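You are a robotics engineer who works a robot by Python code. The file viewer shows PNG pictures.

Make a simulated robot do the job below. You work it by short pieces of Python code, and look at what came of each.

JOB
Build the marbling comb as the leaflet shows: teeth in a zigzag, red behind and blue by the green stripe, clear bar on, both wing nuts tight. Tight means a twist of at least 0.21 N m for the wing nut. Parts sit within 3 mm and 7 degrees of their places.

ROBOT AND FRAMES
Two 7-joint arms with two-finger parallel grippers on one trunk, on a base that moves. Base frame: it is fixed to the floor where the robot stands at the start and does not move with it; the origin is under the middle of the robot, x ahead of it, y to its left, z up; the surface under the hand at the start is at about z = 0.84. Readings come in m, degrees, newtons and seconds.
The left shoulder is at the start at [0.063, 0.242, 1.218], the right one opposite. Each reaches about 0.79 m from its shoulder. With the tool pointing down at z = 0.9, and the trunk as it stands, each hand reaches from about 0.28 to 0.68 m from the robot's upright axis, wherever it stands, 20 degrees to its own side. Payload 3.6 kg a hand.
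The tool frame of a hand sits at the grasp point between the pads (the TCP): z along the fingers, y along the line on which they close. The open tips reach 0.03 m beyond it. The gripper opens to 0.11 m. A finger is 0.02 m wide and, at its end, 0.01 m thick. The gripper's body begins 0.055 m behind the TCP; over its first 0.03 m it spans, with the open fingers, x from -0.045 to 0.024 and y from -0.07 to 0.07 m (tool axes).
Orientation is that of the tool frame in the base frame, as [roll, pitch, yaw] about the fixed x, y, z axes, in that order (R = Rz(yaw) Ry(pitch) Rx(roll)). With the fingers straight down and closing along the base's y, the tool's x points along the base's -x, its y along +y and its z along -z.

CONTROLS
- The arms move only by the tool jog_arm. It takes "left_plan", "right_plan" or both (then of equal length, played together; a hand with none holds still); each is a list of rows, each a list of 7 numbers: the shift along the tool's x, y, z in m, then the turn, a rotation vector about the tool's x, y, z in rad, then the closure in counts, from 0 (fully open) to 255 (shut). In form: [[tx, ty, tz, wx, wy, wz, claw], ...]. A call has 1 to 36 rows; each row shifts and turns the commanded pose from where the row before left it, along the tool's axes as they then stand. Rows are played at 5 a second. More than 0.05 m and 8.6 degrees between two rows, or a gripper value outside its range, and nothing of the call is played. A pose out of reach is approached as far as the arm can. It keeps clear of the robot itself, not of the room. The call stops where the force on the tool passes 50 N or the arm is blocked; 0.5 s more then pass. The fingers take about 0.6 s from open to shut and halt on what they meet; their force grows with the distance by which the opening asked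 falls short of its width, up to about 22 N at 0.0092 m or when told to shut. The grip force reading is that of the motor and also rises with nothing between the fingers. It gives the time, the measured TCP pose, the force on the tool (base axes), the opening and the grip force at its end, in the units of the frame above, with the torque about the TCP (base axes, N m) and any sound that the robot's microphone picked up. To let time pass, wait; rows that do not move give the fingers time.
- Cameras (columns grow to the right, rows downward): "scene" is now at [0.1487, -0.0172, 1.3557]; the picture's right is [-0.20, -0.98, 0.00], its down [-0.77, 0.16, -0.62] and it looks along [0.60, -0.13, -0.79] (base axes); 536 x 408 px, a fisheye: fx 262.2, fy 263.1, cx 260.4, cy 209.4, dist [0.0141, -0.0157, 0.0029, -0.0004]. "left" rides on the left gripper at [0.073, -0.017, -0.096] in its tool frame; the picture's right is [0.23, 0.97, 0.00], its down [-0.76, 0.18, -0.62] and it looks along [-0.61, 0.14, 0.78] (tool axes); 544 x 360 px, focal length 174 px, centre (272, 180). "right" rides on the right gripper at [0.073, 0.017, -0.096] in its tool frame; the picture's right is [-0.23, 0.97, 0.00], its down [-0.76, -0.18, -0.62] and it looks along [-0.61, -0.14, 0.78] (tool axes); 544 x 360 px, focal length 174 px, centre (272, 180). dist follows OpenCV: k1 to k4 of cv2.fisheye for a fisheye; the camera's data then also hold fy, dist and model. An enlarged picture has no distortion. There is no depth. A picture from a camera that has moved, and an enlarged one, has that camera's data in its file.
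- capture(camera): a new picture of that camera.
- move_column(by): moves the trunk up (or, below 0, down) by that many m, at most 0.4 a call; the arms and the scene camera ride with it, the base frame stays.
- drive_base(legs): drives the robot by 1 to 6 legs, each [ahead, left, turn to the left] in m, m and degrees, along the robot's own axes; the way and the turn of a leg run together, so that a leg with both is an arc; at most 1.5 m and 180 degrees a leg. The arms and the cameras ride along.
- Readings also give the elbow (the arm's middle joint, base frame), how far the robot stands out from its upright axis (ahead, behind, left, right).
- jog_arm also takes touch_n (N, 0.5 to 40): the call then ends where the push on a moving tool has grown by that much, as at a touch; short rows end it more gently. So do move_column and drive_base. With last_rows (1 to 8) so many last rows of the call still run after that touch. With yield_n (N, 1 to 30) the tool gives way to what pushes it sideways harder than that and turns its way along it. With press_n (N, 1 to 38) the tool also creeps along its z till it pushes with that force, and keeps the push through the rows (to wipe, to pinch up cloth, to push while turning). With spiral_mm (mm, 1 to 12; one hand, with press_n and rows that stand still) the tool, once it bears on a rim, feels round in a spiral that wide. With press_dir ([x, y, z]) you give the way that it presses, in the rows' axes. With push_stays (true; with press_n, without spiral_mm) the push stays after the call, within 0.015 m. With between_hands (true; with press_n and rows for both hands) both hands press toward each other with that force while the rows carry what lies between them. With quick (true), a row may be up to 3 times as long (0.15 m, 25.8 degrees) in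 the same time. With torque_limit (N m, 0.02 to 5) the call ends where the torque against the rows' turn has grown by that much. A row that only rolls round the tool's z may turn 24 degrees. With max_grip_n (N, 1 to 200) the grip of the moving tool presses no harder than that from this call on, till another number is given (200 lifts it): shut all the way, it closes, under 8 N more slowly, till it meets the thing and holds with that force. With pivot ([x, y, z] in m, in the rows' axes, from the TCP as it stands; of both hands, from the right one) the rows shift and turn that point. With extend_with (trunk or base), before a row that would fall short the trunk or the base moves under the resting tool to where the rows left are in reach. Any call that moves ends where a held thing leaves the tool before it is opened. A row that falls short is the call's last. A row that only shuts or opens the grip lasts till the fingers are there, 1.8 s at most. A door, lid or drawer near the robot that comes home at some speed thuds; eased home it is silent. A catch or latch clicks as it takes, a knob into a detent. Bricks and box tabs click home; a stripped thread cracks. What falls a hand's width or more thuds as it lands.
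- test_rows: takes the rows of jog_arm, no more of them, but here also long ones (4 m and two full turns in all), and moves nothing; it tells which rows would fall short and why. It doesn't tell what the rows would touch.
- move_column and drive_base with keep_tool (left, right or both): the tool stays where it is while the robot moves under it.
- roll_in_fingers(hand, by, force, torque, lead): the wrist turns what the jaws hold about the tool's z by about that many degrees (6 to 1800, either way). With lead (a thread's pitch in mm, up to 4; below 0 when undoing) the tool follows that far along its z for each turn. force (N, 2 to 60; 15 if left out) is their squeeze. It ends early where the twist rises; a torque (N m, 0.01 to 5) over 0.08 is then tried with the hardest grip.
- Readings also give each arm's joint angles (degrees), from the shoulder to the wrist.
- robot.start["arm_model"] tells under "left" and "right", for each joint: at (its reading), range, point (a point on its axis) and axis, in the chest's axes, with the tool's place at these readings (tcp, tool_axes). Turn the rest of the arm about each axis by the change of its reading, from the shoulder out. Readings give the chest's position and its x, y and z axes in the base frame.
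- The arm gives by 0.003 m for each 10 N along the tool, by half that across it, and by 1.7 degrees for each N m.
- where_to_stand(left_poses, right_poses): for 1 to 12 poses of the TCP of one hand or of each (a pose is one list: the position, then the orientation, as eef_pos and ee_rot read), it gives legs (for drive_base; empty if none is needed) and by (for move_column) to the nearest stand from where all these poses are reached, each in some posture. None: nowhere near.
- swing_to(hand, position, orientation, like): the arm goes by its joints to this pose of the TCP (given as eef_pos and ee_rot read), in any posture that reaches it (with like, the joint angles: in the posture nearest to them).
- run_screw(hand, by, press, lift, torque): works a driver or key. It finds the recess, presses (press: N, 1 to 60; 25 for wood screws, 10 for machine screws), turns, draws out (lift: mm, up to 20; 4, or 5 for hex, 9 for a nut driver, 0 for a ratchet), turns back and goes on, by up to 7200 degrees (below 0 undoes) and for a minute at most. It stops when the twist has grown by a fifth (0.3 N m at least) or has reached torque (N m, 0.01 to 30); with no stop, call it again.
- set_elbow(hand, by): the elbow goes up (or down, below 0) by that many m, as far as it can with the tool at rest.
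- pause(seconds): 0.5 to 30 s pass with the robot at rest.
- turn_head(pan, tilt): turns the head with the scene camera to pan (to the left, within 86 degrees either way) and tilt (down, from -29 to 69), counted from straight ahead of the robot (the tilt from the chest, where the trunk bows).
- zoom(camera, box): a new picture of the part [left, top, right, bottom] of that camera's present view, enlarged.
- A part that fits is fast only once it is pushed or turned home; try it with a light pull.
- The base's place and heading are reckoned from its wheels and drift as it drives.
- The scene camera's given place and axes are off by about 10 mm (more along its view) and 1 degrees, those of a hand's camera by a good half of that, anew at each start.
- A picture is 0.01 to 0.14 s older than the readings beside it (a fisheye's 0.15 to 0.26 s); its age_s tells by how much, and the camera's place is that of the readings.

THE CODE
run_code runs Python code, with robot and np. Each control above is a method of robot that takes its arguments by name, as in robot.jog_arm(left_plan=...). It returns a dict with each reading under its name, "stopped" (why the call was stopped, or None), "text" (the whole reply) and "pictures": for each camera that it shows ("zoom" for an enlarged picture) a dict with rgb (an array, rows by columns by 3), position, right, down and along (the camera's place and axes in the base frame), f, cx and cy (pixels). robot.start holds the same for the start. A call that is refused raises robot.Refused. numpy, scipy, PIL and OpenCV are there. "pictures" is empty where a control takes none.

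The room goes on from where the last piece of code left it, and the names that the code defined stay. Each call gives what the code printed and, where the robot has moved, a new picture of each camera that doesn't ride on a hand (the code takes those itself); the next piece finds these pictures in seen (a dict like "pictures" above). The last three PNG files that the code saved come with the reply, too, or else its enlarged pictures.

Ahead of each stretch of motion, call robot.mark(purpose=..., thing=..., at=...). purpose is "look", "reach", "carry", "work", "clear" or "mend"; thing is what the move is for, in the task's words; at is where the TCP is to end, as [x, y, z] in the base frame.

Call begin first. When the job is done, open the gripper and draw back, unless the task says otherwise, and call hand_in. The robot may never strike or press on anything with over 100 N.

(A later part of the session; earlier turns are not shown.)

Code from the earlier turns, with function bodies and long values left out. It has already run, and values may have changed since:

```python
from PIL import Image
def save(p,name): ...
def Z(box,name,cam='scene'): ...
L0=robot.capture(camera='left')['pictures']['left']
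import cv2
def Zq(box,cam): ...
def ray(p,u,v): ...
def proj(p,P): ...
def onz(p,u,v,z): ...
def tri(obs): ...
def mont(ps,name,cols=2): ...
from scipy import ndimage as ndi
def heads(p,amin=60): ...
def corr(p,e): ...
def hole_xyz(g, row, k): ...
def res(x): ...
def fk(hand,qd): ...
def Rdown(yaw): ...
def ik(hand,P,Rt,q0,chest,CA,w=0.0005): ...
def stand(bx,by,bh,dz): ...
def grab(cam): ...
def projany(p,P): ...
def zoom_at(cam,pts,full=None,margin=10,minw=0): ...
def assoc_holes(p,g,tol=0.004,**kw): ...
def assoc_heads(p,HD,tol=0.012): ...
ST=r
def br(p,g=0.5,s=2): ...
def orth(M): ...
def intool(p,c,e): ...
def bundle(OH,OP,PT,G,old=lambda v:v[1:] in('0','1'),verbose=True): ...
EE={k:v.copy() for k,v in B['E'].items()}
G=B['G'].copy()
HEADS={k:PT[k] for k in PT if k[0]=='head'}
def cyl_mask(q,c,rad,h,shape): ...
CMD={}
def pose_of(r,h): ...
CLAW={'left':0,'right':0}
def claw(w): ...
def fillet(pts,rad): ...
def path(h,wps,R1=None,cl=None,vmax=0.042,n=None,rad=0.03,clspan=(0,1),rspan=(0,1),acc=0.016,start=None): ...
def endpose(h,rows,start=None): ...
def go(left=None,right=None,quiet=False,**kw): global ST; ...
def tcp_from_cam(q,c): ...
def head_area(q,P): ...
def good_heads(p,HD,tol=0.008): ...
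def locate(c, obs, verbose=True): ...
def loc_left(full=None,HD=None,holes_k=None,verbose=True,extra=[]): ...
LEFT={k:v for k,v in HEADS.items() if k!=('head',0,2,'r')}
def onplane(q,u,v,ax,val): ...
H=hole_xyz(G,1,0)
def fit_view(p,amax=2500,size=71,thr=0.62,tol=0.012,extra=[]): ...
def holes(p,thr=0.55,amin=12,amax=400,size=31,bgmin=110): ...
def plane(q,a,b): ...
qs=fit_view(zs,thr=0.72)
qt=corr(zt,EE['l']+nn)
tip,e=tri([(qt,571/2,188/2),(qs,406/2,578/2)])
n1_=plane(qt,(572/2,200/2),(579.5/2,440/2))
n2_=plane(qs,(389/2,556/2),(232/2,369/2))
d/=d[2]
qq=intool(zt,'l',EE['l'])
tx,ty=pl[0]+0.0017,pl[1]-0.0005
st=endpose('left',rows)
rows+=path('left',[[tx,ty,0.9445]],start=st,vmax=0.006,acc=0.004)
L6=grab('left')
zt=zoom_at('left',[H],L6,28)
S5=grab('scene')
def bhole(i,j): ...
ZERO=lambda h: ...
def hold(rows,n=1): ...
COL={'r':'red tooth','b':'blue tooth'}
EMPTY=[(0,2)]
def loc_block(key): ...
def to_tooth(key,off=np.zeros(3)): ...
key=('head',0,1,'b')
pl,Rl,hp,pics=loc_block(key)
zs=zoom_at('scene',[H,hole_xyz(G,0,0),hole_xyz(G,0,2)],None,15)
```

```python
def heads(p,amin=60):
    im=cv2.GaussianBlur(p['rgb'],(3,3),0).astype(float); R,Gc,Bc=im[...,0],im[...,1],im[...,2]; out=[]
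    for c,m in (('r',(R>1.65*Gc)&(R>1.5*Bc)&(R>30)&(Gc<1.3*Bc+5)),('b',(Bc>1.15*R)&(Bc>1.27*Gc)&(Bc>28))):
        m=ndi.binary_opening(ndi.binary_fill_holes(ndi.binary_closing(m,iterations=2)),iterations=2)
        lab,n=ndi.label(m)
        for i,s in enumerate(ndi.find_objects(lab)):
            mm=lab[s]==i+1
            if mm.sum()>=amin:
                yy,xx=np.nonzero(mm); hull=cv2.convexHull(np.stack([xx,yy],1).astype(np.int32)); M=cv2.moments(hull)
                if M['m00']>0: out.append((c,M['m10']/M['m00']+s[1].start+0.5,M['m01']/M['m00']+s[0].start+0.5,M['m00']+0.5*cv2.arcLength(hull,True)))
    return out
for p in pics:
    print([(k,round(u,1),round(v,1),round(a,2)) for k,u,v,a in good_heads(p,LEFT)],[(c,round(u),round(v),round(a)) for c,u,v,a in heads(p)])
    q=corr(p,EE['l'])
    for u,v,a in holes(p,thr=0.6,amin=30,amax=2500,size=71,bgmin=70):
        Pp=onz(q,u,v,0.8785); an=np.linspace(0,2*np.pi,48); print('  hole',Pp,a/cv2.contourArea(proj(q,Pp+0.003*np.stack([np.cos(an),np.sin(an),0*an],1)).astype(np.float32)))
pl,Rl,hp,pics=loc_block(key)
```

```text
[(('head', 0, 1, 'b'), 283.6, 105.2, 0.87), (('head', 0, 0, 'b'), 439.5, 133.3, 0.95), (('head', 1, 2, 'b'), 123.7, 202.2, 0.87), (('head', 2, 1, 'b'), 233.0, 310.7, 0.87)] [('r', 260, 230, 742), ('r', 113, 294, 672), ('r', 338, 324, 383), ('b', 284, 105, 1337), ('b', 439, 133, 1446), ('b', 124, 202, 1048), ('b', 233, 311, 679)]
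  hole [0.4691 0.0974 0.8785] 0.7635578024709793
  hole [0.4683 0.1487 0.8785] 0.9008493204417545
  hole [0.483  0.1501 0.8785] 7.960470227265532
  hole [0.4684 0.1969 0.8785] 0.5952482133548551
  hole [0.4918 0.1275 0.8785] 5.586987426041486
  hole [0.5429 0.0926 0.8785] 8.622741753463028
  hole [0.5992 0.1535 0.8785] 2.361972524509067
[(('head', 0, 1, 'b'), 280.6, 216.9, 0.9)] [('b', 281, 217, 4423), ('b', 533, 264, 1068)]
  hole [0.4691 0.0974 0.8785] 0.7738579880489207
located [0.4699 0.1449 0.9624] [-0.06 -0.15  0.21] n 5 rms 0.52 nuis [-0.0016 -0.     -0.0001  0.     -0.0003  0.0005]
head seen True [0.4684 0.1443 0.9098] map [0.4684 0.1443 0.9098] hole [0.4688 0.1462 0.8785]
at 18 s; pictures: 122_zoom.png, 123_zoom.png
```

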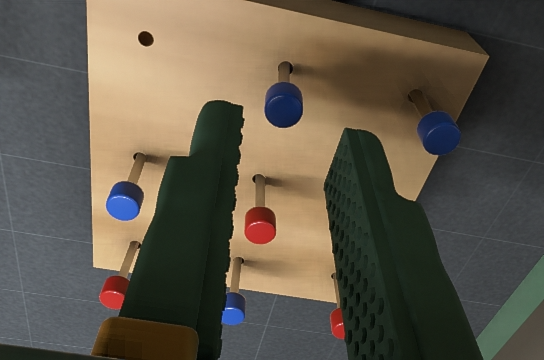

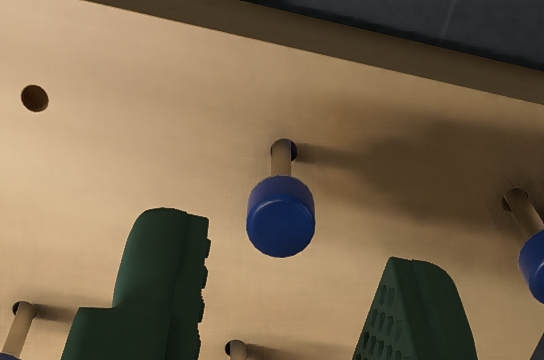

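```python
def good_heads(p,HD,tol=0.008):
    q=corr(p,EE[p['cam']]); out=[]; H_,W=p['rgb'].shape[:2]
    for c,u,v,a in heads(p):
        best=min(((np.linalg.norm(onz(q,u,v,P[2])-P),k) for k,P in HD.items() if k[3]==c),default=(9,None))
        if best[0]<tol:
            ra=a/head_area(q,HD[best[1]]); hull=cyl_mask(q,HD[best[1]],0.006,0.008,None)[:,0]+([u,v]-proj(q,HD[best[1]]))
            if 0.83<ra<1.08 and hull.min()>0 and hull[:,0].max()<W and hull[:,1].max()<H_: out.append((best[1],u,v,ra))
    return out
def loc_block(key):
    full=grab('left'); P=HEADS[key]; obs=[]
    z=zoom_at('left',list(LEFT.values())+[bhole(*e) for e in EMPTY],full,14)
    z1_=zoom_at('left',[P,bhole(*key[1:3])],full,30)
    for p in (z,z1_):
        obs+=[(p,LEFT[k],u,v,1.0) for k,u,v,_ in good_heads(p,LEFT)]
        q=corr(p,EE['l'])
        for u,v,a in holes(p,thr=0.6,amin=30,amax=2500,size=71,bgmin=60):
            Pp=onz(q,u,v,0.8785); best=min((np.linalg.norm(Pp-bhole(*e)),e) for e in EMPTY)
            an=np.linspace(0,2*np.pi,48); A=cv2.contourArea(proj(q,Pp+0.00265*np.stack([np.cos(an),np.sin(an),0*an],1)).astype(np.float32))
            if best[0]<0.005 and 0.85<a/A<1.15: obs.append((p,bhole(*best[1]),u,v,0.8))
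    pl,Rl,nn=locate('l',obs)
    q=corr(z1_,EE['l']+nn); gh=[(u,v) for k,u,v,_ in good_heads(z1_,LEFT) if k==key]
    hp=onz(q,*gh[0],P[2]) if gh else P
    print('head seen',bool(gh),hp,'map',P,'hole',bhole(*key[1:3]))
    return pl,Rl,hp,[z,z1_]
uvt=proj(intool(L0,'l',EE['l']),np.array([0,0,0.06])); TBOX=[int(uvt[0]-30),int(uvt[1]-20),int(uvt[0]+30),int(uvt[1]+20)]
def tip_pic(name,nn=None,Hh=None):
    p=Zq(TBOX,'left'); p['cam']='l'; qq=intool(p,'l',EE['l'])
    im=cv2.resize(((p['rgb']/255.)**0.8*255).astype(np.uint8),None,fx=2,fy=2,interpolation=cv2.INTER_CUBIC)
    uv=proj(qq,np.array([0,0,0.0824]))*2
    for a,b in(((-45,0),(-28,0)),((28,0),(45,0))): cv2.line(im,tuple((uv+a).astype(int)),tuple((uv+b).astype(int)),(0,255,255),1)
    Image.fromarray(im).save(name); print('nominal tip px',uv.round(1)); return p
def pick_and_carry(key,pl,hp,row,k,off=np.array([0.0016,-0.0003,-0.0005])):
    b=bhole(*key[1:3]); gx,gy=hp[0],0.75*b[1]+0.25*hp[1]
    CMD['left']=(pl,Rdown(0)); robot.mark(purpose='reach',thing=COL[key[3]],at=[float(gx),float(gy),0.936])
    rows=path('left',[[gx,gy,0.95],[gx,gy,0.936]],rad=0.01,acc=0.01)+[[0,0,0,0,0,0,255]]
    r=go(rows)
    assert 0.008<r['left_opening']<0.013 and not r['stopped']
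    LEFT.pop(key); EMPTY.append(key[1:3])
    Hh=hole_xyz(G,row,k); T=np.array([Hh[0],Hh[1],1.007])+off
    robot.mark(purpose='carry',thing=COL[key[3]],at=[float(Hh[0]),float(Hh[1]),0.947])
    rows=path('left',[[gx,gy,1.042],[T[0],T[1],1.042],T],rad=[0.055,0.03],acc=0.013)
    go(hold(rows)); return Hh
pl,Rl,hp,pics=loc_block(key)
H=pick_and_carry(key,pl,hp,0,1)
pl,Rl,nn,pics=loc_left(None,None,[(0,2),(2,4)])
tp=tip_pic('t2_tip.png')
```

```text
located [0.47  0.145 0.962] [-0.11 -0.15  0.25] n 7 rms 0.65 nuis [-0.0015 -0.0002  0.0002 -0.0001 -0.0001  0.0015]
head seen True [0.4683 0.1444 0.9098] map [0.4684 0.1443 0.9098] hole [0.4688 0.1462 0.8785]
left t 19.4 pos [0.4678, 0.1474, 0.9357] rot [180.0, -0.1, 179.6] cmd [0.4683 0.1457 0.936 ] F [1.0, 1.2, -1.1] M [0.07, -0.02, -0.04] open 0.0103 grip 21.7 q [133.6, 76.7, -117.7, 123.7, 130.1, -106.4, 78.6]
   {"left joints allow a turn about the tool's z of": [250.0, -100.0]}
left t 22.1 pos [0.4568, -0.0845, 1.0068] rot [180.0, -0.1, 179.7] cmd [ 0.4592 -0.086   1.0065] F [-0.3, -0.1, 0.2] M [0.04, 0.03, 0.01] open 0.0103 grip 22.1 q [139.1, 35.1, -109.1, 122.6, 143.5, -92.8, 107.1]
   {"left joints allow a turn about the tool's z of": [330.0, -100.0]}
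located [ 0.457  -0.0852  1.0071] [-0.15 -0.04  0.2 ] n 9 rms 0.44 nuis [-0.0011 -0.0006  0.0012  0.0004 -0.     -0.    ]
nominal tip px [543.6 188.9]
at 22 s; pictures: scene, t2_tip.png
```

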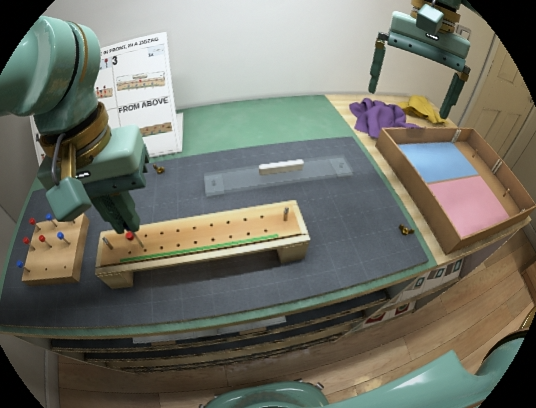

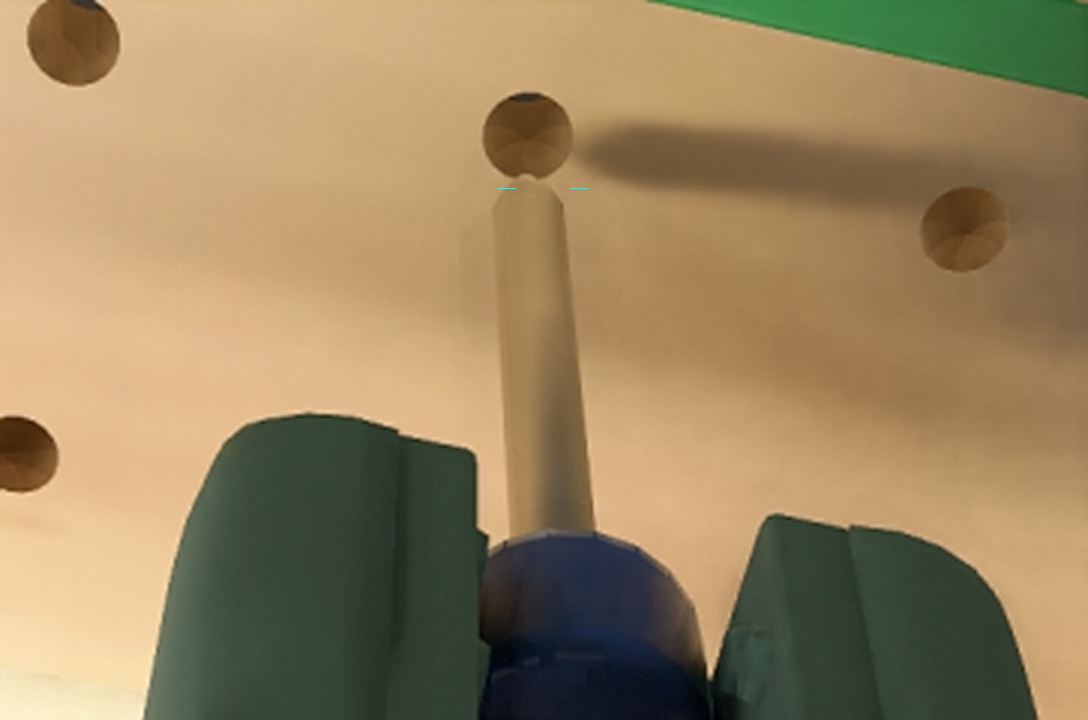

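```python
DONE=[(1,0)]
def insert(tp,tippx,holepx,pl,Rl,Hh):
    qq=intool(tp,'l',EE['l'])
    t=onplane(qq,tippx[0]/2,tippx[1]/2,2,0.0824); h=onplane(qq,holepx[0]/2,holepx[1]/2,2,pl[2]-G[2])
    tw=pl+Rl@t; hw=pl+Rl@h; d=hw-tw; print('tip in tool',t,'shift',d,'hole vs map',hw-Hh)
    assert np.hypot(d[0],d[1])<0.006
    CMD['left']=(pl,Rdown(0))
    rows=path('left',[[pl[0]+d[0],pl[1]+d[1],pl[2]-0.003]],n=1 if np.hypot(d[0],d[1])<0.002 else 2)
    st=endpose('left',rows); f=0.5
    e=Hh[:2]*f+(1-f)*st[0][:2]   # follow the tooth's lean half way
    rows+=path('left',[[st[0][0],st[0][1],0.99],[e[0],e[1],0.9445]],start=st,vmax=0.005,acc=0.005,rad=0.005)
    r=go(rows,touch_n=4,quiet=True); print(r['clock'],r['left_eef_pos'],r['left_ft_force'],r['left_opening'],str(r['stopped'])[:40])
    p2,R2,n2,pics=loc_left(None,None,[(max(0,K-2),min(8,K+2))]); CMD['left']=(p2,Rdown(0))
    assert p2[2]<0.9495 and r['left_eef_pos'][2]<0.951
    return p2
def cycle(key,row,k,name):
    global pl,Rl,nn,tp,H,K
    to_tooth(key,off=np.array([-0.0016,0.0005,0]))
    pl,Rl,hp,pics=loc_block(key)
    H=pick_and_carry(key,pl,hp,row,k,off=np.array([0.002,-0.0005,-0.0005])); K=k
    pl,Rl,nn,pics=loc_left(None,None,[(max(0,k-2),k),(k,min(8,k+2))] if k<8 else [(5,8)])
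    tp=tip_pic(name); print('hole px by map',proj(corr(tp,EE['l']+nn),H)*2)
K=1
insert(tp,(526,182),(527.5,135.5),pl,Rl,H)
cycle(('head',1,1,'r'),1,2,'t3_tip.png')
```

```text
tip in tool [ 0.0002 -0.001   0.0824] shift [ 0.0007  0.0004 -0.0085] hole vs map [ 0.  0. -0.]
   {'stopped': "stopped in row 14 (left hand): the force on the tool changed by as much as was asked; the commanded pose now lies on the row's line, as far along as the tool got", "left joints allow a turn about the tool's z of": [330.0, -100.0], 'stopped in row 14 (left hand)': "the force on the tool changed by as much as was asked; the commanded pose now lies on the row's line, as far along as the tool got"}
25.5 [0.4581, -0.085, 0.9498] [-4.1, -0.9, 1.7] 0.0103 stopped in row 14 (left hand): the force
located [ 0.4588 -0.085   0.9498] [0.04 0.22 0.26] n 4 rms 0.06 nuis [ 0.     -0.0015 -0.0007  0.0001  0.     -0.    ]
Traceback (most recent call last):
  File "code33", line 25, in <module>
    insert(tp,(526,182),(527.5,135.5),pl,Rl,H)
    ~~~~~~^^^^^^^^^^^^^^^^^^^^^^^^^^^^^^^^^^^^
  File "code33", line 15, in insert
    assert p2[2]<0.9495 and r['left_eef_pos'][2]<0.951
           ^^^^^^^^^^^^^^^^^^^^^^^^^^^^^^^^^^^^^^^^^^^
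AssertionError
at 25 s; pictures: scene, 136_zoom.png
```

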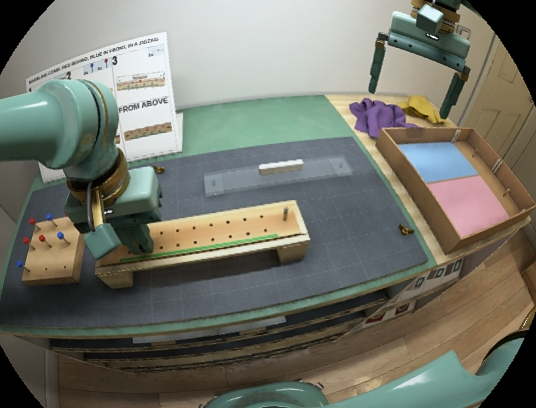

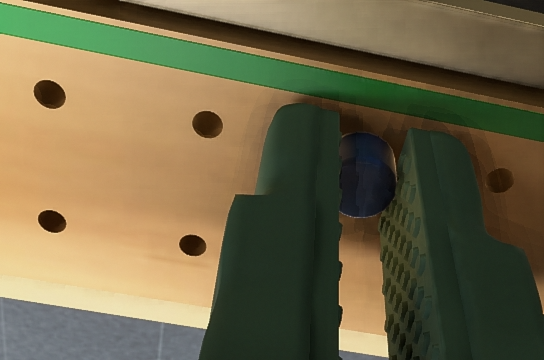

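```python
def go(left=None,right=None,quiet=False,**kw):
    global ST
    a={}
    if left: a['left_plan']=left
    if right: a['right_plan']=right
    r=robot.jog_arm(**a,**kw); ST=r
    for h,rows in (('left',left),('right',right)):
        if rows:
            CMD[h]=endpose(h,rows); CLAW[h]=rows[-1][6]
            if r['stopped'] or 'press_n' in kw or 'yield_n' in kw: CMD[h]=pose_of(r,h)
            if not quiet: print(h,'t',r['clock'],'pos',r[h+'_eef_pos'],'rot',r[h+'_ee_rot'],'cmd',CMD[h][0],'F',r[h+'_ft_force'],'M',r[h+'_moment'],'open',r[h+'_opening'],'grip',r[h+'_grasp_force'],'q',r[h+'_joint angles'])
    ex={k:v for k,v in r.items() if not(k.startswith('left') or k.startswith('right') or k.startswith('stopped in') or k in('text','pictures','clock','trunk travel left (down, up)','robot x, y, heading','stands out','chest position','chest axes','head pan, tilt')) and v is not None}
    if ex: print('  ',{k:str(v)[:160] for k,v in ex.items()})
    return r
p2=CMD['left'][0]
go(path('left',[p2+[-0.001,0,-0.001],p2+[-0.001,0,-0.005]],n=2,rad=0.001),touch_n=7)
p2,R2,n2,pics=loc_left(None,None,[(0,3)]); CMD['left']=(p2,Rdown(0))
```

```text
left t 26.6 pos [0.4579, -0.0841, 0.9467] rot [180.0, 0.0, 179.8] cmd [ 0.4579 -0.0841  0.9467] F [-0.9, 0.1, 2.1] M [-0.02, 0.06, -0.02] open 0.0103 grip 22.0 q [131.5, 34.6, -112.1, 125.0, 131.5, -86.9, 108.6]
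   {'stopped': "stopped in row 2 (left hand): the force on the tool changed by as much as was asked; the commanded pose now lies on the row's line, as far along as the tool got"}
located [ 0.4585 -0.0851  0.9486] [-0.1   0.01  0.19] n 4 rms 0.09 nuis [-0.0014 -0.0006  0.0002  0.0001 -0.0001 -0.    ]
at 27 s; pictures: scene, 140_zoom.png
```

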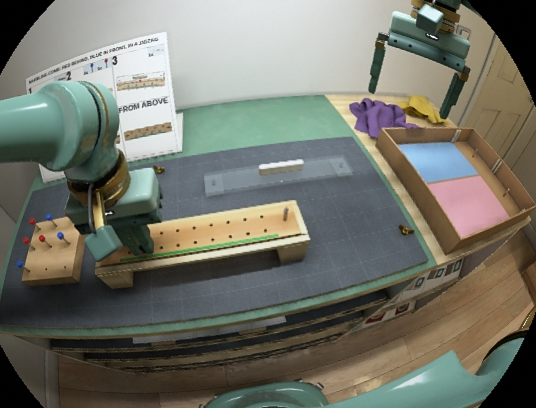

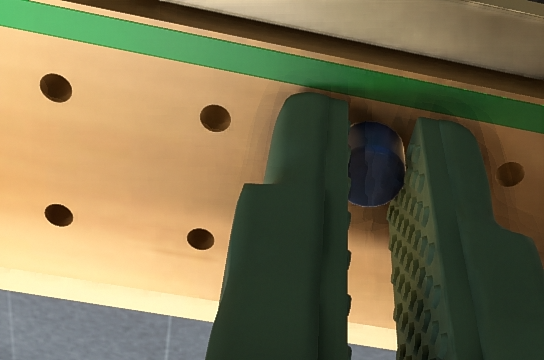

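```python
def insert(tp,tippx,holepx,pl,Rl,Hh):
    qq=intool(tp,'l',EE['l'])
    t=onplane(qq,tippx[0]/2,tippx[1]/2,2,0.0828); h=onplane(qq,holepx[0]/2,holepx[1]/2,2,pl[2]-G[2])
    tw=pl+Rl@t; hw=pl+Rl@h; d=hw-tw; print('tip in tool',t,'shift',d,'hole vs map',hw-Hh)
    assert np.hypot(d[0],d[1])<0.006
    CMD['left']=(pl,Rdown(0))
    rows=path('left',[[pl[0]+d[0],pl[1]+d[1],pl[2]-0.003]],n=1 if np.hypot(d[0],d[1])<0.002 else 2)
    st=endpose('left',rows); f=0.5
    e=Hh[:2]*f+(1-f)*st[0][:2]+[-0.0004,0]
    rows+=path('left',[[st[0][0],st[0][1],0.99],[e[0],e[1],0.9445]],start=st,vmax=0.005,acc=0.005,rad=0.005)
    r=go(rows,touch_n=6,quiet=True); print(r['clock'],r['left_eef_pos'],r['left_ft_force'],r['left_opening'])
    p2,R2,n2,pics=loc_left(None,None,[(max(0,K-1),min(8,K+3))]); CMD['left']=(p2,Rdown(0))
    assert p2[2]<0.9502 and r['left_eef_pos'][2]<0.951
    return p2
cycle(('head',1,1,'r'),1,2,'t3_tip.png')
```

```text
left t 29.5 pos [0.5158, 0.1494, 0.961] rot [-179.9, 0.1, 179.7] cmd [0.5167 0.1476 0.962 ] F [0.2, -0.2, -0.5] M [-0.01, 0.02, 0.0] open 0.0254 grip 0.1 q [133.4, 68.8, -115.4, 112.0, 134.8, -107.4, 74.6]
located [0.5173 0.1475 0.9628] [ 0.02 -0.17  0.29] n 4 rms 0.49 nuis [-0.0006 -0.0005  0.0003 -0.0002 -0.      0.    ]
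head seen False [0.5183 0.1476 0.9094] map [0.5183 0.1476 0.9094] hole [0.5188 0.1465 0.8785]
left t 30.9 pos [0.5181, 0.1477, 0.9365] rot [180.0, 0.1, 179.7] cmd [0.5183 0.1468 0.936 ] F [0.3, 0.1, 0.4] M [0.01, -0.01, -0.01] open 0.0103 grip 22.4 q [129.4, 69.0, -115.5, 112.4, 130.0, -103.3, 73.0]
left t 33.9 pos [0.4841, -0.1107, 1.0049] rot [180.0, 0.1, 179.7] cmd [ 0.4857 -0.112   1.0065] F [-0.8, 0.0, -0.2] M [0.01, -0.01, 0.0] open 0.0103 grip 21.7 q [136.3, 28.9, -108.9, 114.5, 143.1, -92.6, 105.1]
located [ 0.4845 -0.1123  1.0061] [-0.1  -0.12  0.25] n 6 rms 0.47 nuis [-0.0001  0.0004  0.0004 -0.     -0.     -0.    ]
nominal tip px [543.6 188.9]
hole px by map [556.674  123.2666]
at 34 s; pictures: scene, t3_tip.png
```

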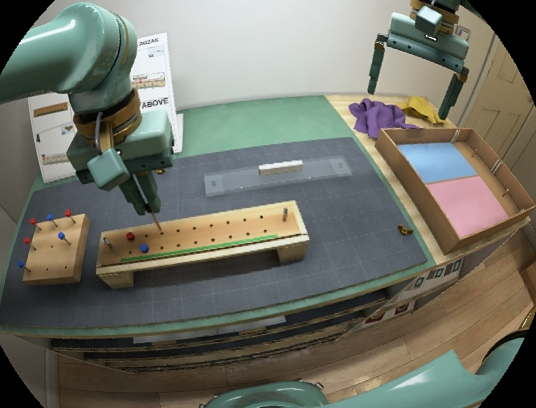

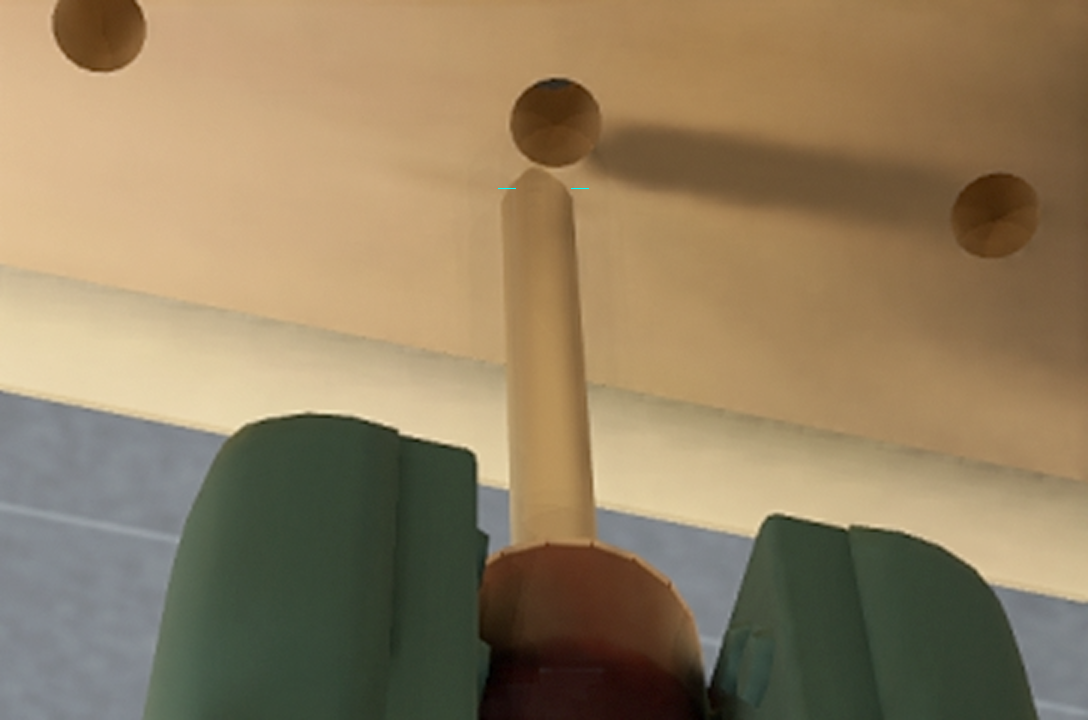

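```python
insert(tp,(536,175),(556,122),pl,Rl,H)
cycle(('head',1,2,'b'),0,3,'t4_tip.png')
```

```text
tip in tool [ 0.0005 -0.0005  0.0828] shift [-0.0004  0.0012 -0.0071] hole vs map [-0.0001 -0.0001 -0.    ]
   {'stopped': "stopped in row 14 (left hand): the force on the tool changed by as much as was asked; the commanded pose now lies on the row's line, as far along as the tool go"}
37.4 [0.4828, -0.1106, 0.948] [1.6, -0.3, 2.2] 0.0103
located [ 0.4838 -0.111   0.9485] [-0.14 -0.15  0.29] n 6 rms 0.19 nuis [-0.0017  0.0003  0.     -0.0001 -0.0004  0.0005]
left t 40.3 pos [0.516, 0.0996, 0.9627] rot [-179.9, 0.2, -179.8] cmd [0.5161 0.0974 0.962 ] F [0.0, -1.0, -0.4] M [0.01, 0.04, 0.02] open 0.0263 grip 0.1 q [132.5, 62.3, -115.4, 115.0, 134.1, -102.8, 81.4]
located [0.5163 0.0971 0.9627] [-0.04 -0.21 -0.15] n 10 rms 0.88 nuis [-0.0013 -0.0004  0.      0.0007  0.0006 -0.0004]
head seen True [0.5175 0.0976 0.9099] map [0.5177 0.0973 0.9099] hole [0.5192 0.0966 0.8785]
left t 41.7 pos [0.5174, 0.0969, 0.934] rot [-179.9, 0.2, -179.8] cmd [0.5175 0.0968 0.936 ] F [-0.2, 0.5, 1.2] M [-0.05, 0.0, -0.02] open 0.0101 grip 21.6 q [128.4, 62.5, -115.5, 115.4, 129.2, -98.9, 80.2]
left t 44.5 pos [0.4594, -0.1374, 1.0053] rot [-179.9, 0.2, -179.7] cmd [ 0.46   -0.1381  1.0065] F [0.5, -0.6, 0.1] M [-0.01, 0.03, 0.02] open 0.0101 grip 22.0 q [137.7, 25.2, -108.1, 117.4, 143.2, -89.2, 110.0]
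located [ 0.4594 -0.137   1.0058] [ 0.   -0.17 -0.15] n 7 rms 0.67 nuis [-0.0009  0.      0.0009  0.0004 -0.0017  0.0014]
nominal tip px [543.6 188.9]
hole px by map [538.7085 107.2356]
at 44 s; pictures: scene, t4_tip.png
```

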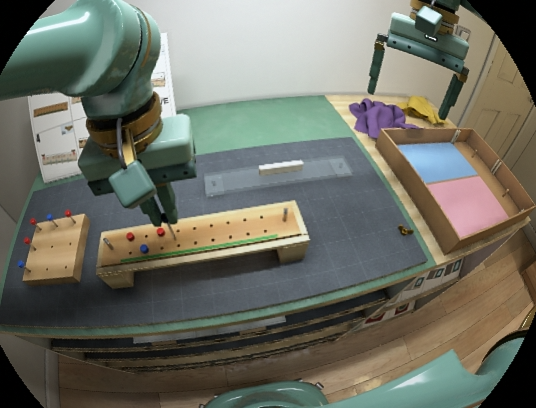

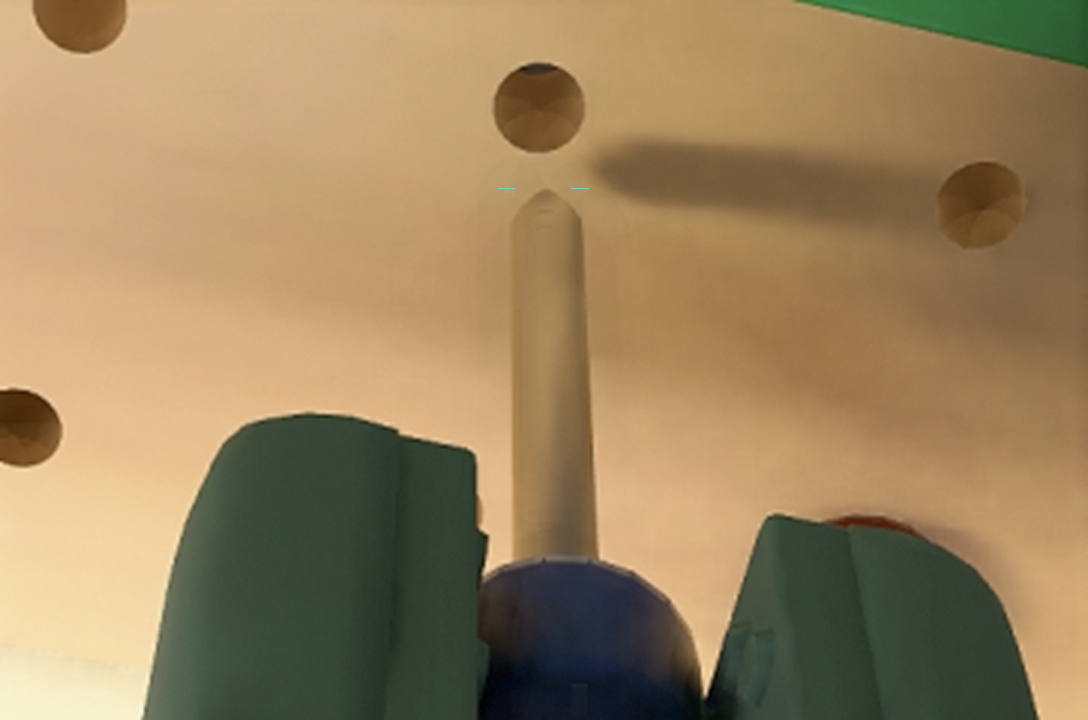

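```python
insert(tp,(546,196),(539,107.5),pl,Rl,H)
cycle(('head',1,0,'r'),1,4,'t5_tip.png')
```

```text
tip in tool [-0.0005  0.0003  0.0828] shift [-0.0022 -0.0008 -0.0068] hole vs map [ 0.  0. -0.]
   {'stopped': "stopped in row 15 (left hand): the force on the tool changed by as much as was asked; the commanded pose now lies on the row's line, as far along as the tool go"}
48.3 [0.4579, -0.1373, 0.9459] [-1.4, 0.0, 2.1] 0.0101
located [ 0.458  -0.1377  0.9478] [-0.05 -0.17 -0.18] n 6 rms 0.09 nuis [-0.0001  0.0003  0.0002  0.      0.     -0.0002]
left t 51.8 pos [0.516, 0.1942, 0.9613] rot [179.9, 0.2, 179.7] cmd [0.5179 0.1969 0.962 ] F [0.1, -0.3, 0.2] M [0.0, 0.02, 0.0] open 0.0264 grip 0.0 q [133.7, 73.6, -116.3, 107.8, 133.9, -109.8, 67.3]
located [0.517  0.1952 0.9616] [-0.13 -0.26  0.2 ] n 8 rms 0.62 nuis [-0.0032 -0.0007 -0.0005  0.     -0.     -0.0005]
head seen False [0.5195 0.1963 0.9095] map [0.5195 0.1963 0.9095] hole [0.5183 0.1965 0.8785]
left t 53.3 pos [0.5204, 0.1976, 0.9373] rot [179.8, 0.2, 179.7] cmd [0.5195 0.1964 0.936 ] F [-0.3, 0.1, -0.5] M [-0.01, 0.03, -0.01] open 0.01 grip 22.3 q [129.8, 73.4, -116.3, 107.2, 129.7, -105.3, 64.8]
left t 57.0 pos [0.4876, -0.1625, 1.0064] rot [179.8, 0.2, 179.7] cmd [ 0.4861 -0.1639  1.0065] F [-0.4, 0.0, 0.0] M [-0.02, -0.01, -0.04] open 0.01 grip 22.2 q [136.9, 19.3, -108.8, 108.4, 144.7, -89.7, 106.2]
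located [ 0.4874 -0.1628  1.007 ] [-0.15 -0.11  0.28] n 6 rms 0.32 nuis [ 0.0003 -0.0002 -0.0009 -0.      0.      0.0005]
nominal tip px [543.6 188.9]
hole px by map [541.7569  67.8979]
at 57 s; pictures: scene, t5_tip.png
```

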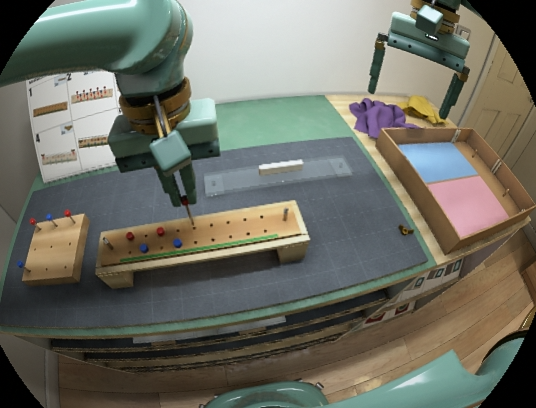

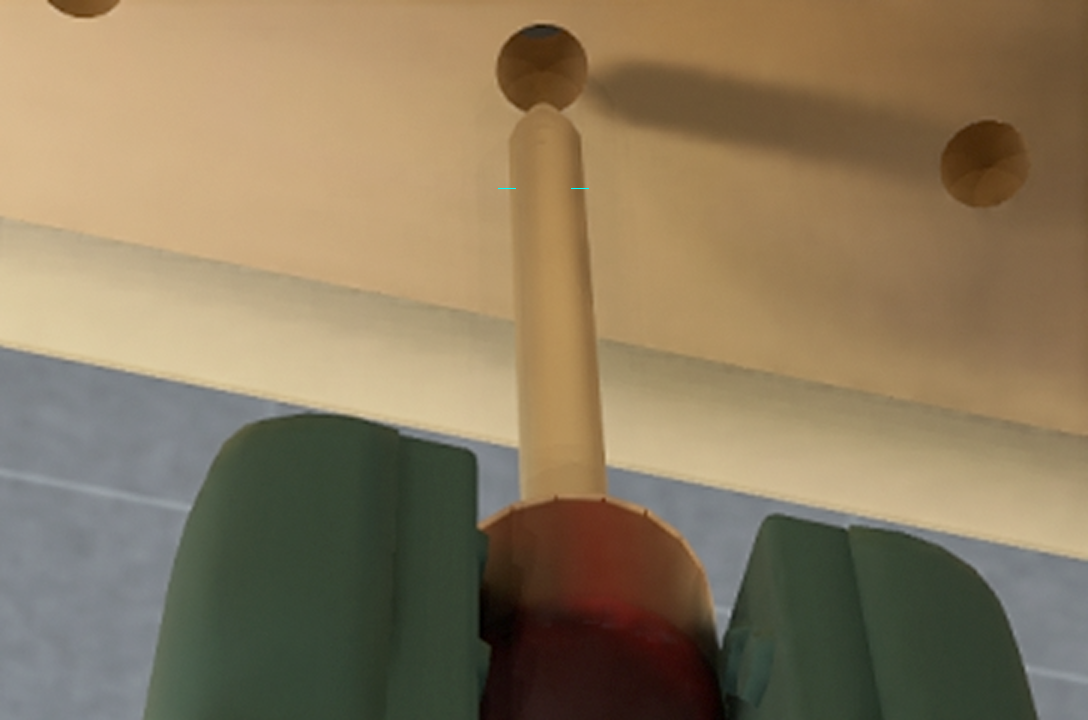

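```python
def insert(tp,tippx,holepx,headpx,pl,Rl,Hh):
    qq=intool(tp,'l',EE['l'])
    t=onplane(qq,tippx[0]/2,tippx[1]/2,2,0.0828); h=onplane(qq,holepx[0]/2,holepx[1]/2,2,pl[2]-G[2])
    hd=onplane(qq,headpx[0]/2,headpx[1]/2,2,0.031)[0]-0.0053
    tw=pl+Rl@t; hw=pl+Rl@h; d=hw-tw; print('tip in tool',t,'head x',round(hd,4),'shift',d,'hole vs map',hw-Hh)
    assert np.hypot(d[0],d[1])<0.006
    CMD['left']=(pl,Rdown(0))
    rows=path('left',[[pl[0]+d[0],pl[1]+d[1],pl[2]-0.003]],n=1 if np.hypot(d[0],d[1])<0.002 else 2)
    st=endpose('left',rows)
    e=np.array([Hh[0]+hd-0.0002,0.5*(Hh[1]+st[0][1])])
    rows+=path('left',[[st[0][0],st[0][1],0.992],[e[0],e[1],0.9445]],start=st,vmax=0.005,acc=0.005,rad=0.005)
    r=go(rows,touch_n=6,quiet=True); print(r['clock'],r['left_eef_pos'],r['left_ft_force'],r['left_opening'])
    p2,R2,n2,pics=loc_left(None,None,[(max(0,K-1),min(8,K+3))]); CMD['left']=(p2,Rdown(0))
    assert p2[2]<0.9508 and r['left_eef_pos'][2]<0.952
    return p2
insert(tp,(545,110),(542,68),(572,497),pl,Rl,H)
key=('head',0,0,'b')
to_tooth(key,off=np.array([-0.0008,0.0005,0]))
pl,Rl,hp,pics=loc_block(key)
for p in pics:
    q=corr(p,EE['l']); print([(c,round(u),round(v),round(a/head_area(q,onz(q,u,v,0.9095)),2)) for c,u,v,a in heads(p)])
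mont(pics,'t6_a.png')
```

```text
tip in tool [ 0.0042 -0.0009  0.0828] head x 0.0029 shift [ 0.0007  0.0001 -0.008 ] hole vs map [ 0.  0. -0.]
   {'stopped': "stopped in row 14 (left hand): the force on the tool changed by as much as was asked; the commanded pose now lies on the row's line, as far along as the tool go"}
60.4 [0.4863, -0.1625, 0.9482] [-1.5, 0.4, 2.6] 0.01
located [ 0.4865 -0.1632  0.949 ] [-0.24 -0.06  0.21] n 6 rms 0.13 nuis [-0.002   0.0002 -0.0002 -0.0001 -0.0003  0.0002]
left t 64.0 pos [0.4668, 0.197, 0.9621] rot [-179.9, 0.3, 179.7] cmd [0.4662 0.1964 0.962 ] F [0.1, -0.1, 0.4] M [0.01, -0.01, 0.04] open 0.0261 grip 0.0 q [141.2, 82.3, -120.1, 118.5, 135.8, -115.1, 73.0]
located [0.4679 0.1957 0.9621] [ 0.2  -0.25  0.25] n 12 rms 0.58 nuis [-0.0017  0.0021 -0.0002  0.0004  0.0006  0.0007]
head seen True [0.4667 0.1959 0.91  ] map [0.467  0.1956 0.91  ] hole [0.4684 0.1961 0.8785]
[('r', 137, 288, 0.92), ('r', 369, 321, 0.92), ('b', 420, 124, 0.84), ('b', 253, 305, 0.81)]
[('b', 283, 204, 0.89)]
at 64 s; pictures: scene, t6_a.png
```

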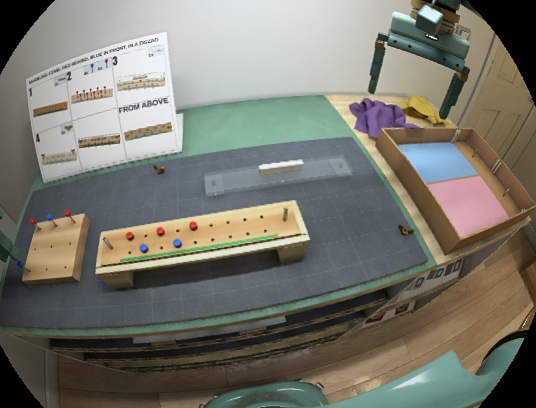

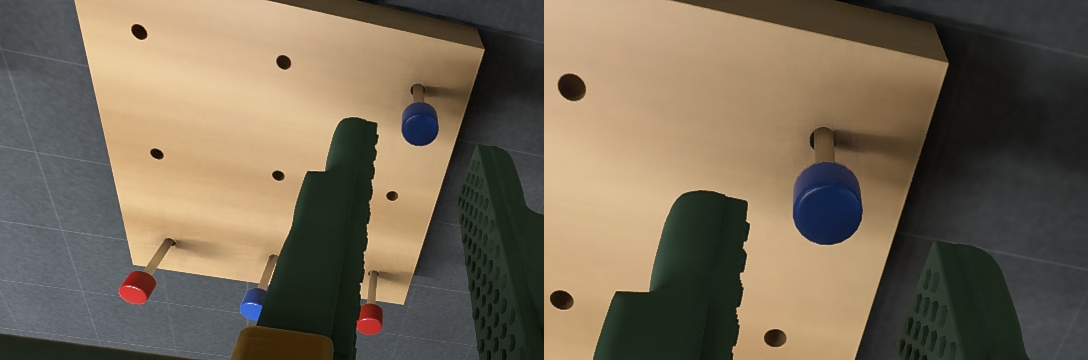

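```python
def second_half(key,row,k,name):
    global pl,Rl,nn,tp,H,K
    H=pick_and_carry(key,pl,hp,row,k,off=np.array([0.001,-0.0006,-0.0005])); K=k
    pl,Rl,nn,pics=loc_left(None,None,[(max(0,k-2),k),(k,min(8,k+2))] if k<8 else [(5,8)])
    tp=tip_pic(name); print('hole px by map',proj(corr(tp,EE['l']+nn),H)*2)
second_half(key,0,5,'t6_tip.png')
```

```text
left t 65.4 pos [0.4652, 0.1974, 0.9368] rot [-179.9, 0.3, 179.7] cmd [0.4667 0.196  0.936 ] F [0.9, -0.1, 0.5] M [0.02, 0.01, 0.04] open 0.0102 grip 22.0 q [137.4, 83.3, -120.8, 119.3, 130.2, -110.2, 70.3]
left t 68.8 pos [0.4566, -0.1869, 1.0061] rot [180.0, 0.3, 179.7] cmd [ 0.4593 -0.1901  1.0065] F [0.3, 0.1, -0.3] M [-0.02, -0.01, -0.02] open 0.0102 grip 22.3 q [136.4, 16.1, -105.8, 111.3, 144.1, -88.6, 112.5]
located [ 0.458  -0.1875  1.0059] [ 0.05 -0.19  0.33] n 7 rms 0.68 nuis [-0.0008  0.0007  0.0004  0.0005 -0.001  -0.0003]
nominal tip px [543.6 188.9]
hole px by map [508.1017 131.4054]
at 69 s; pictures: scene, t6_tip.png
```

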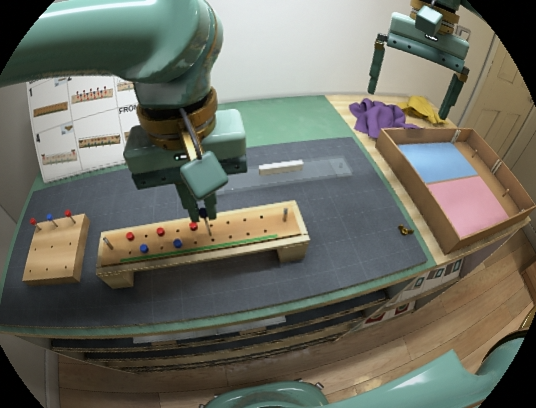

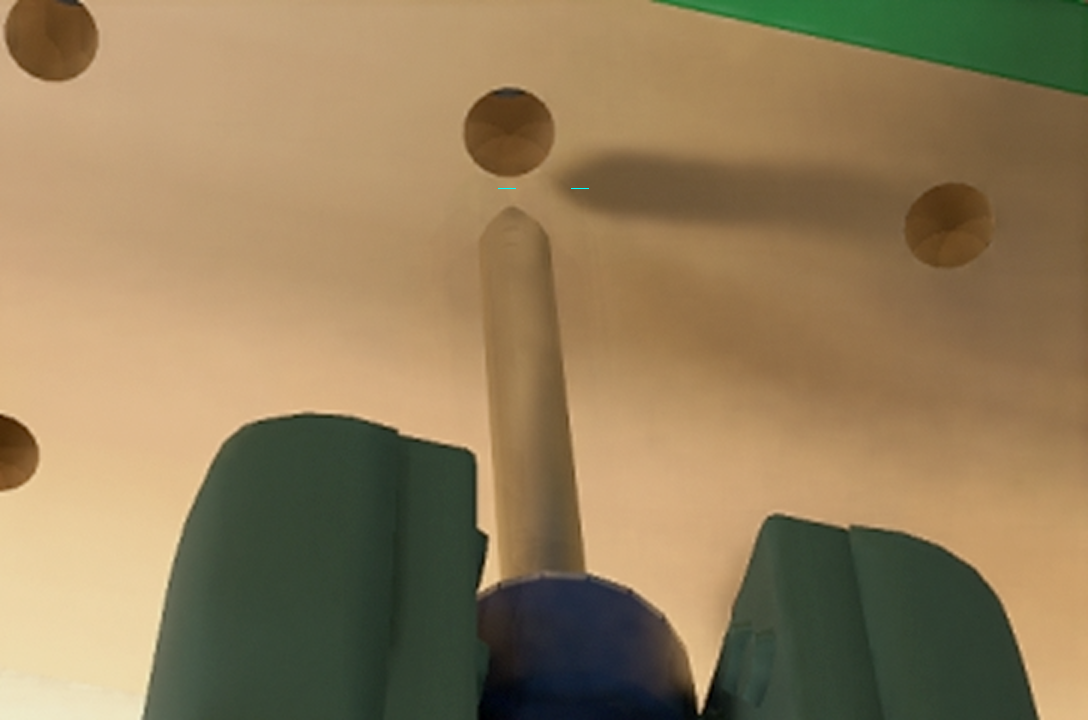

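```python
def insert(tp,tippx,holepx,headpx,pl,Rl,Hh):
    qq=intool(tp,'l',EE['l'])
    t=onplane(qq,tippx[0]/2,tippx[1]/2,2,0.0828); h=onplane(qq,holepx[0]/2,holepx[1]/2,2,pl[2]-G[2])
    hd=onplane(qq,headpx[0]/2,headpx[1]/2,2,0.031)[0]-0.0056
    tw=pl+Rl@t; hw=pl+Rl@h; d=hw-tw; print('tip in tool',t,'head x',round(hd,4),'shift',d,'hole vs map',hw-Hh)
    assert np.hypot(d[0],d[1])<0.007
    CMD['left']=(pl,Rdown(0))
    rows=path('left',[[pl[0]+d[0],pl[1]+d[1],pl[2]-0.002]],n=1 if np.hypot(d[0],d[1])<0.002 else 2)
    st=endpose('left',rows)
    e=np.array([Hh[0]+hd-0.0002,Hh[1]+0.0002])
    rows+=path('left',[[st[0][0],st[0][1],0.992],[e[0],e[1],0.9445]],start=st,vmax=0.005,acc=0.005,rad=0.005)
    r=go(rows,touch_n=6,quiet=True); print(r['clock'],r['left_eef_pos'],r['left_ft_force'],r['left_opening'])
    p2,R2,n2,pics=loc_left(None,None,[(max(0,K-3),min(8,K+3))]); CMD['left']=(p2,Rdown(0))
    assert p2[2]<0.9508 and r['left_eef_pos'][2]<0.952
    return p2
insert(tp,(513,214),(509,132),(565,573),pl,Rl,H)
key=('head',2,2,'r')
to_tooth(key,off=np.array([-0.0008,0.001,0]))
pl,Rl,hp,pics=loc_block(key)
second_half(key,1,6,'t7_tip.png')
```

```text
tip in tool [-0.0019 -0.0013  0.0828] head x -0.0008 shift [-0.0018 -0.0006 -0.007 ] hole vs map [0.     0.0001 0.    ]
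   {'stopped': "stopped in row 14 (left hand): the force on the tool changed by as much as was asked; the commanded pose now lies on the row's line, as far along as the tool go"}
72.3 [0.4561, -0.1897, 0.9474] [0.5, -0.5, 1.8] 0.0102
located [ 0.4569 -0.1896  0.948 ] [-0.   -0.36  0.25] n 6 rms 0.12 nuis [-0.0009  0.0008 -0.0002 -0.     -0.     -0.    ]
left t 75.8 pos [0.5682, 0.0988, 0.9608] rot [179.9, 0.1, 179.9] cmd [0.568  0.0972 0.962 ] F [0.3, 0.8, -0.1] M [0.02, -0.01, 0.02] open 0.0261 grip 0.0 q [127.9, 55.4, -113.2, 102.0, 134.4, -102.1, 74.9]
located [0.5687 0.0979 0.961 ] [-0.2  -0.17  0.04] n 6 rms 0.55 nuis [-0.0013 -0.0007  0.0017  0.0003 -0.     -0.    ]
head seen False [0.5688 0.0954 0.9092] map [0.5688 0.0954 0.9092] hole [0.5691 0.097  0.8785]
left t 77.3 pos [0.5676, 0.0972, 0.9354] rot [179.9, 0.1, 179.9] cmd [0.5688 0.0966 0.936 ] F [1.0, 0.5, 0.9] M [0.04, -0.05, 0.01] open 0.0106 grip 21.5 q [124.7, 55.4, -113.2, 102.8, 130.4, -98.8, 74.5]
left t 80.5 pos [0.4832, -0.2166, 1.0071] rot [180.0, 0.1, 179.9] cmd [ 0.4855 -0.2159  1.0065] F [0.1, 0.8, -0.7] M [0.0, -0.03, 0.0] open 0.0102 grip 22.2 q [135.6, 10.0, -106.8, 101.5, 146.0, -89.3, 109.0]
located [ 0.4833 -0.2174  1.0077] [ 0.02 -0.14  0.11] n 6 rms 0.46 nuis [-0.0001 -0.001   0.0002  0.0001  0.      0.0005]
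nominal tip px [543.6 188.9]
hole px by map [573.5126 148.495 ]
at 81 s; pictures: scene, t7_tip.png
```

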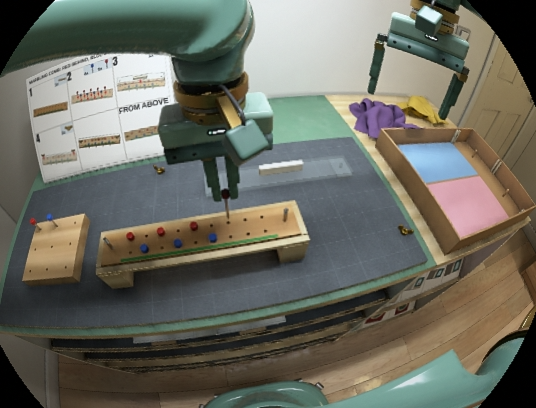

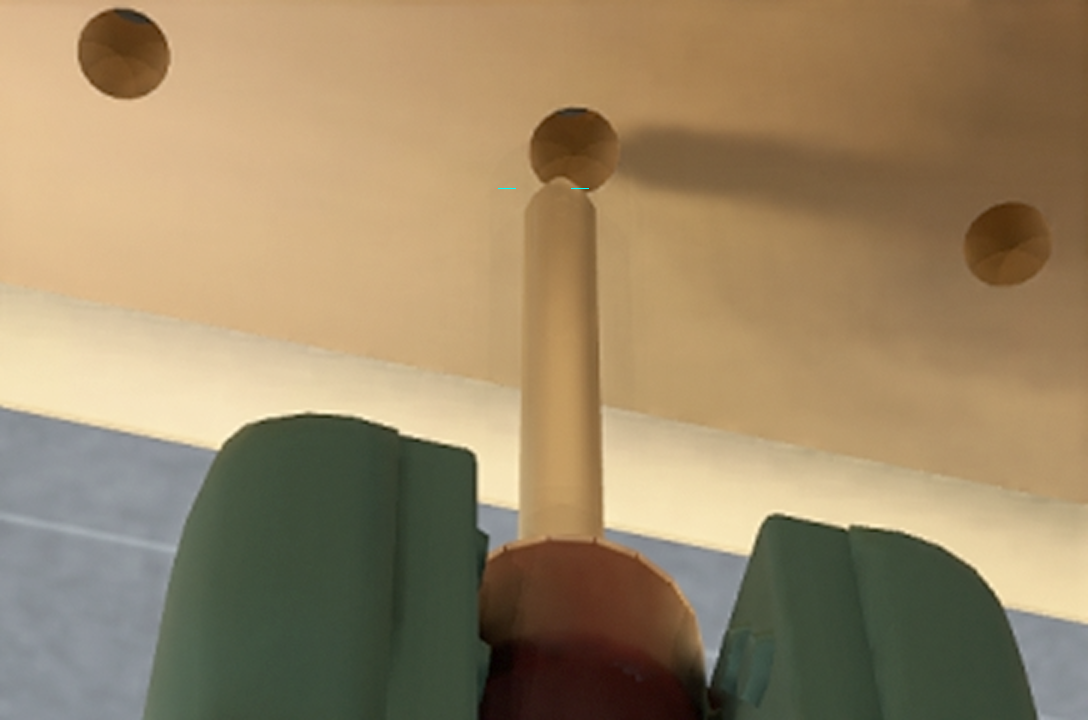

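```python
insert(tp,(561,184),(574.5,151),(570,537),pl,Rl,H)
key=('head',2,1,'b')
to_tooth(key,off=np.array([-0.0008,0.0005,0]))
pl,Rl,hp,pics=loc_block(key)
second_half(key,0,7,'t8_tip.png')
```

```text
tip in tool [0.0003 0.0009 0.0828] head x 0.0008 shift [ 0.0014  0.0013 -0.0087] hole vs map [0.0001 0.0001 0.    ]
   {'stopped': "stopped in row 14 (left hand): the force on the tool changed by as much as was asked; the commanded pose now lies on the row's line, as far along as the tool go"}
83.9 [0.4849, -0.2141, 0.9477] [-1.2, 0.0, 1.8] 0.0102
located [ 0.485  -0.2149  0.9486] [ 0.08 -0.2   0.03] n 4 rms 0.08 nuis [-0.0009 -0.0003  0.0001  0.     -0.     -0.    ]
left t 87.8 pos [0.5658, 0.1465, 0.9609] rot [179.7, 0.1, 179.9] cmd [0.5674 0.1464 0.962 ] F [-0.2, 0.1, -0.1] M [0.0, 0.03, -0.02] open 0.0253 grip 0.1 q [129.1, 60.7, -114.4, 99.8, 134.3, -104.4, 68.8]
located [0.5674 0.1454 0.9623] [-0.35 -0.16  0.01] n 8 rms 0.67 nuis [-0.0021  0.     -0.0003  0.0002  0.0006  0.0004]
head seen True [0.5681 0.1453 0.9102] map [0.5682 0.1449 0.9102] hole [0.5687 0.1469 0.8785]
left t 89.3 pos [0.5691, 0.149, 0.9359] rot [179.7, 0.1, 179.9] cmd [0.5681 0.1465 0.936 ] F [-0.2, -0.6, -0.5] M [0.0, 0.0, -0.02] open 0.0101 grip 22.4 q [125.4, 60.8, -114.2, 99.7, 130.5, -100.7, 67.1]
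left t 92.9 pos [0.4621, -0.2414, 1.0063] rot [-179.9, 0.1, 179.9] cmd [ 0.4597 -0.242   1.0065] F [0.6, 0.4, -0.5] M [0.0, 0.01, 0.0] open 0.0101 grip 22.2 q [137.2, 5.7, -106.9, 102.0, 146.7, -86.2, 111.2]
located [ 0.4617 -0.2416  1.0055] [-0.05 -0.09 -0.01] n 3 rms 0.2 nuis [-0.0006 -0.0003  0.0006 -0.0001 -0.0004  0.0007]
nominal tip px [543.6 188.9]
hole px by map [556.751  86.963]
at 93 s; pictures: scene, t8_tip.png
```

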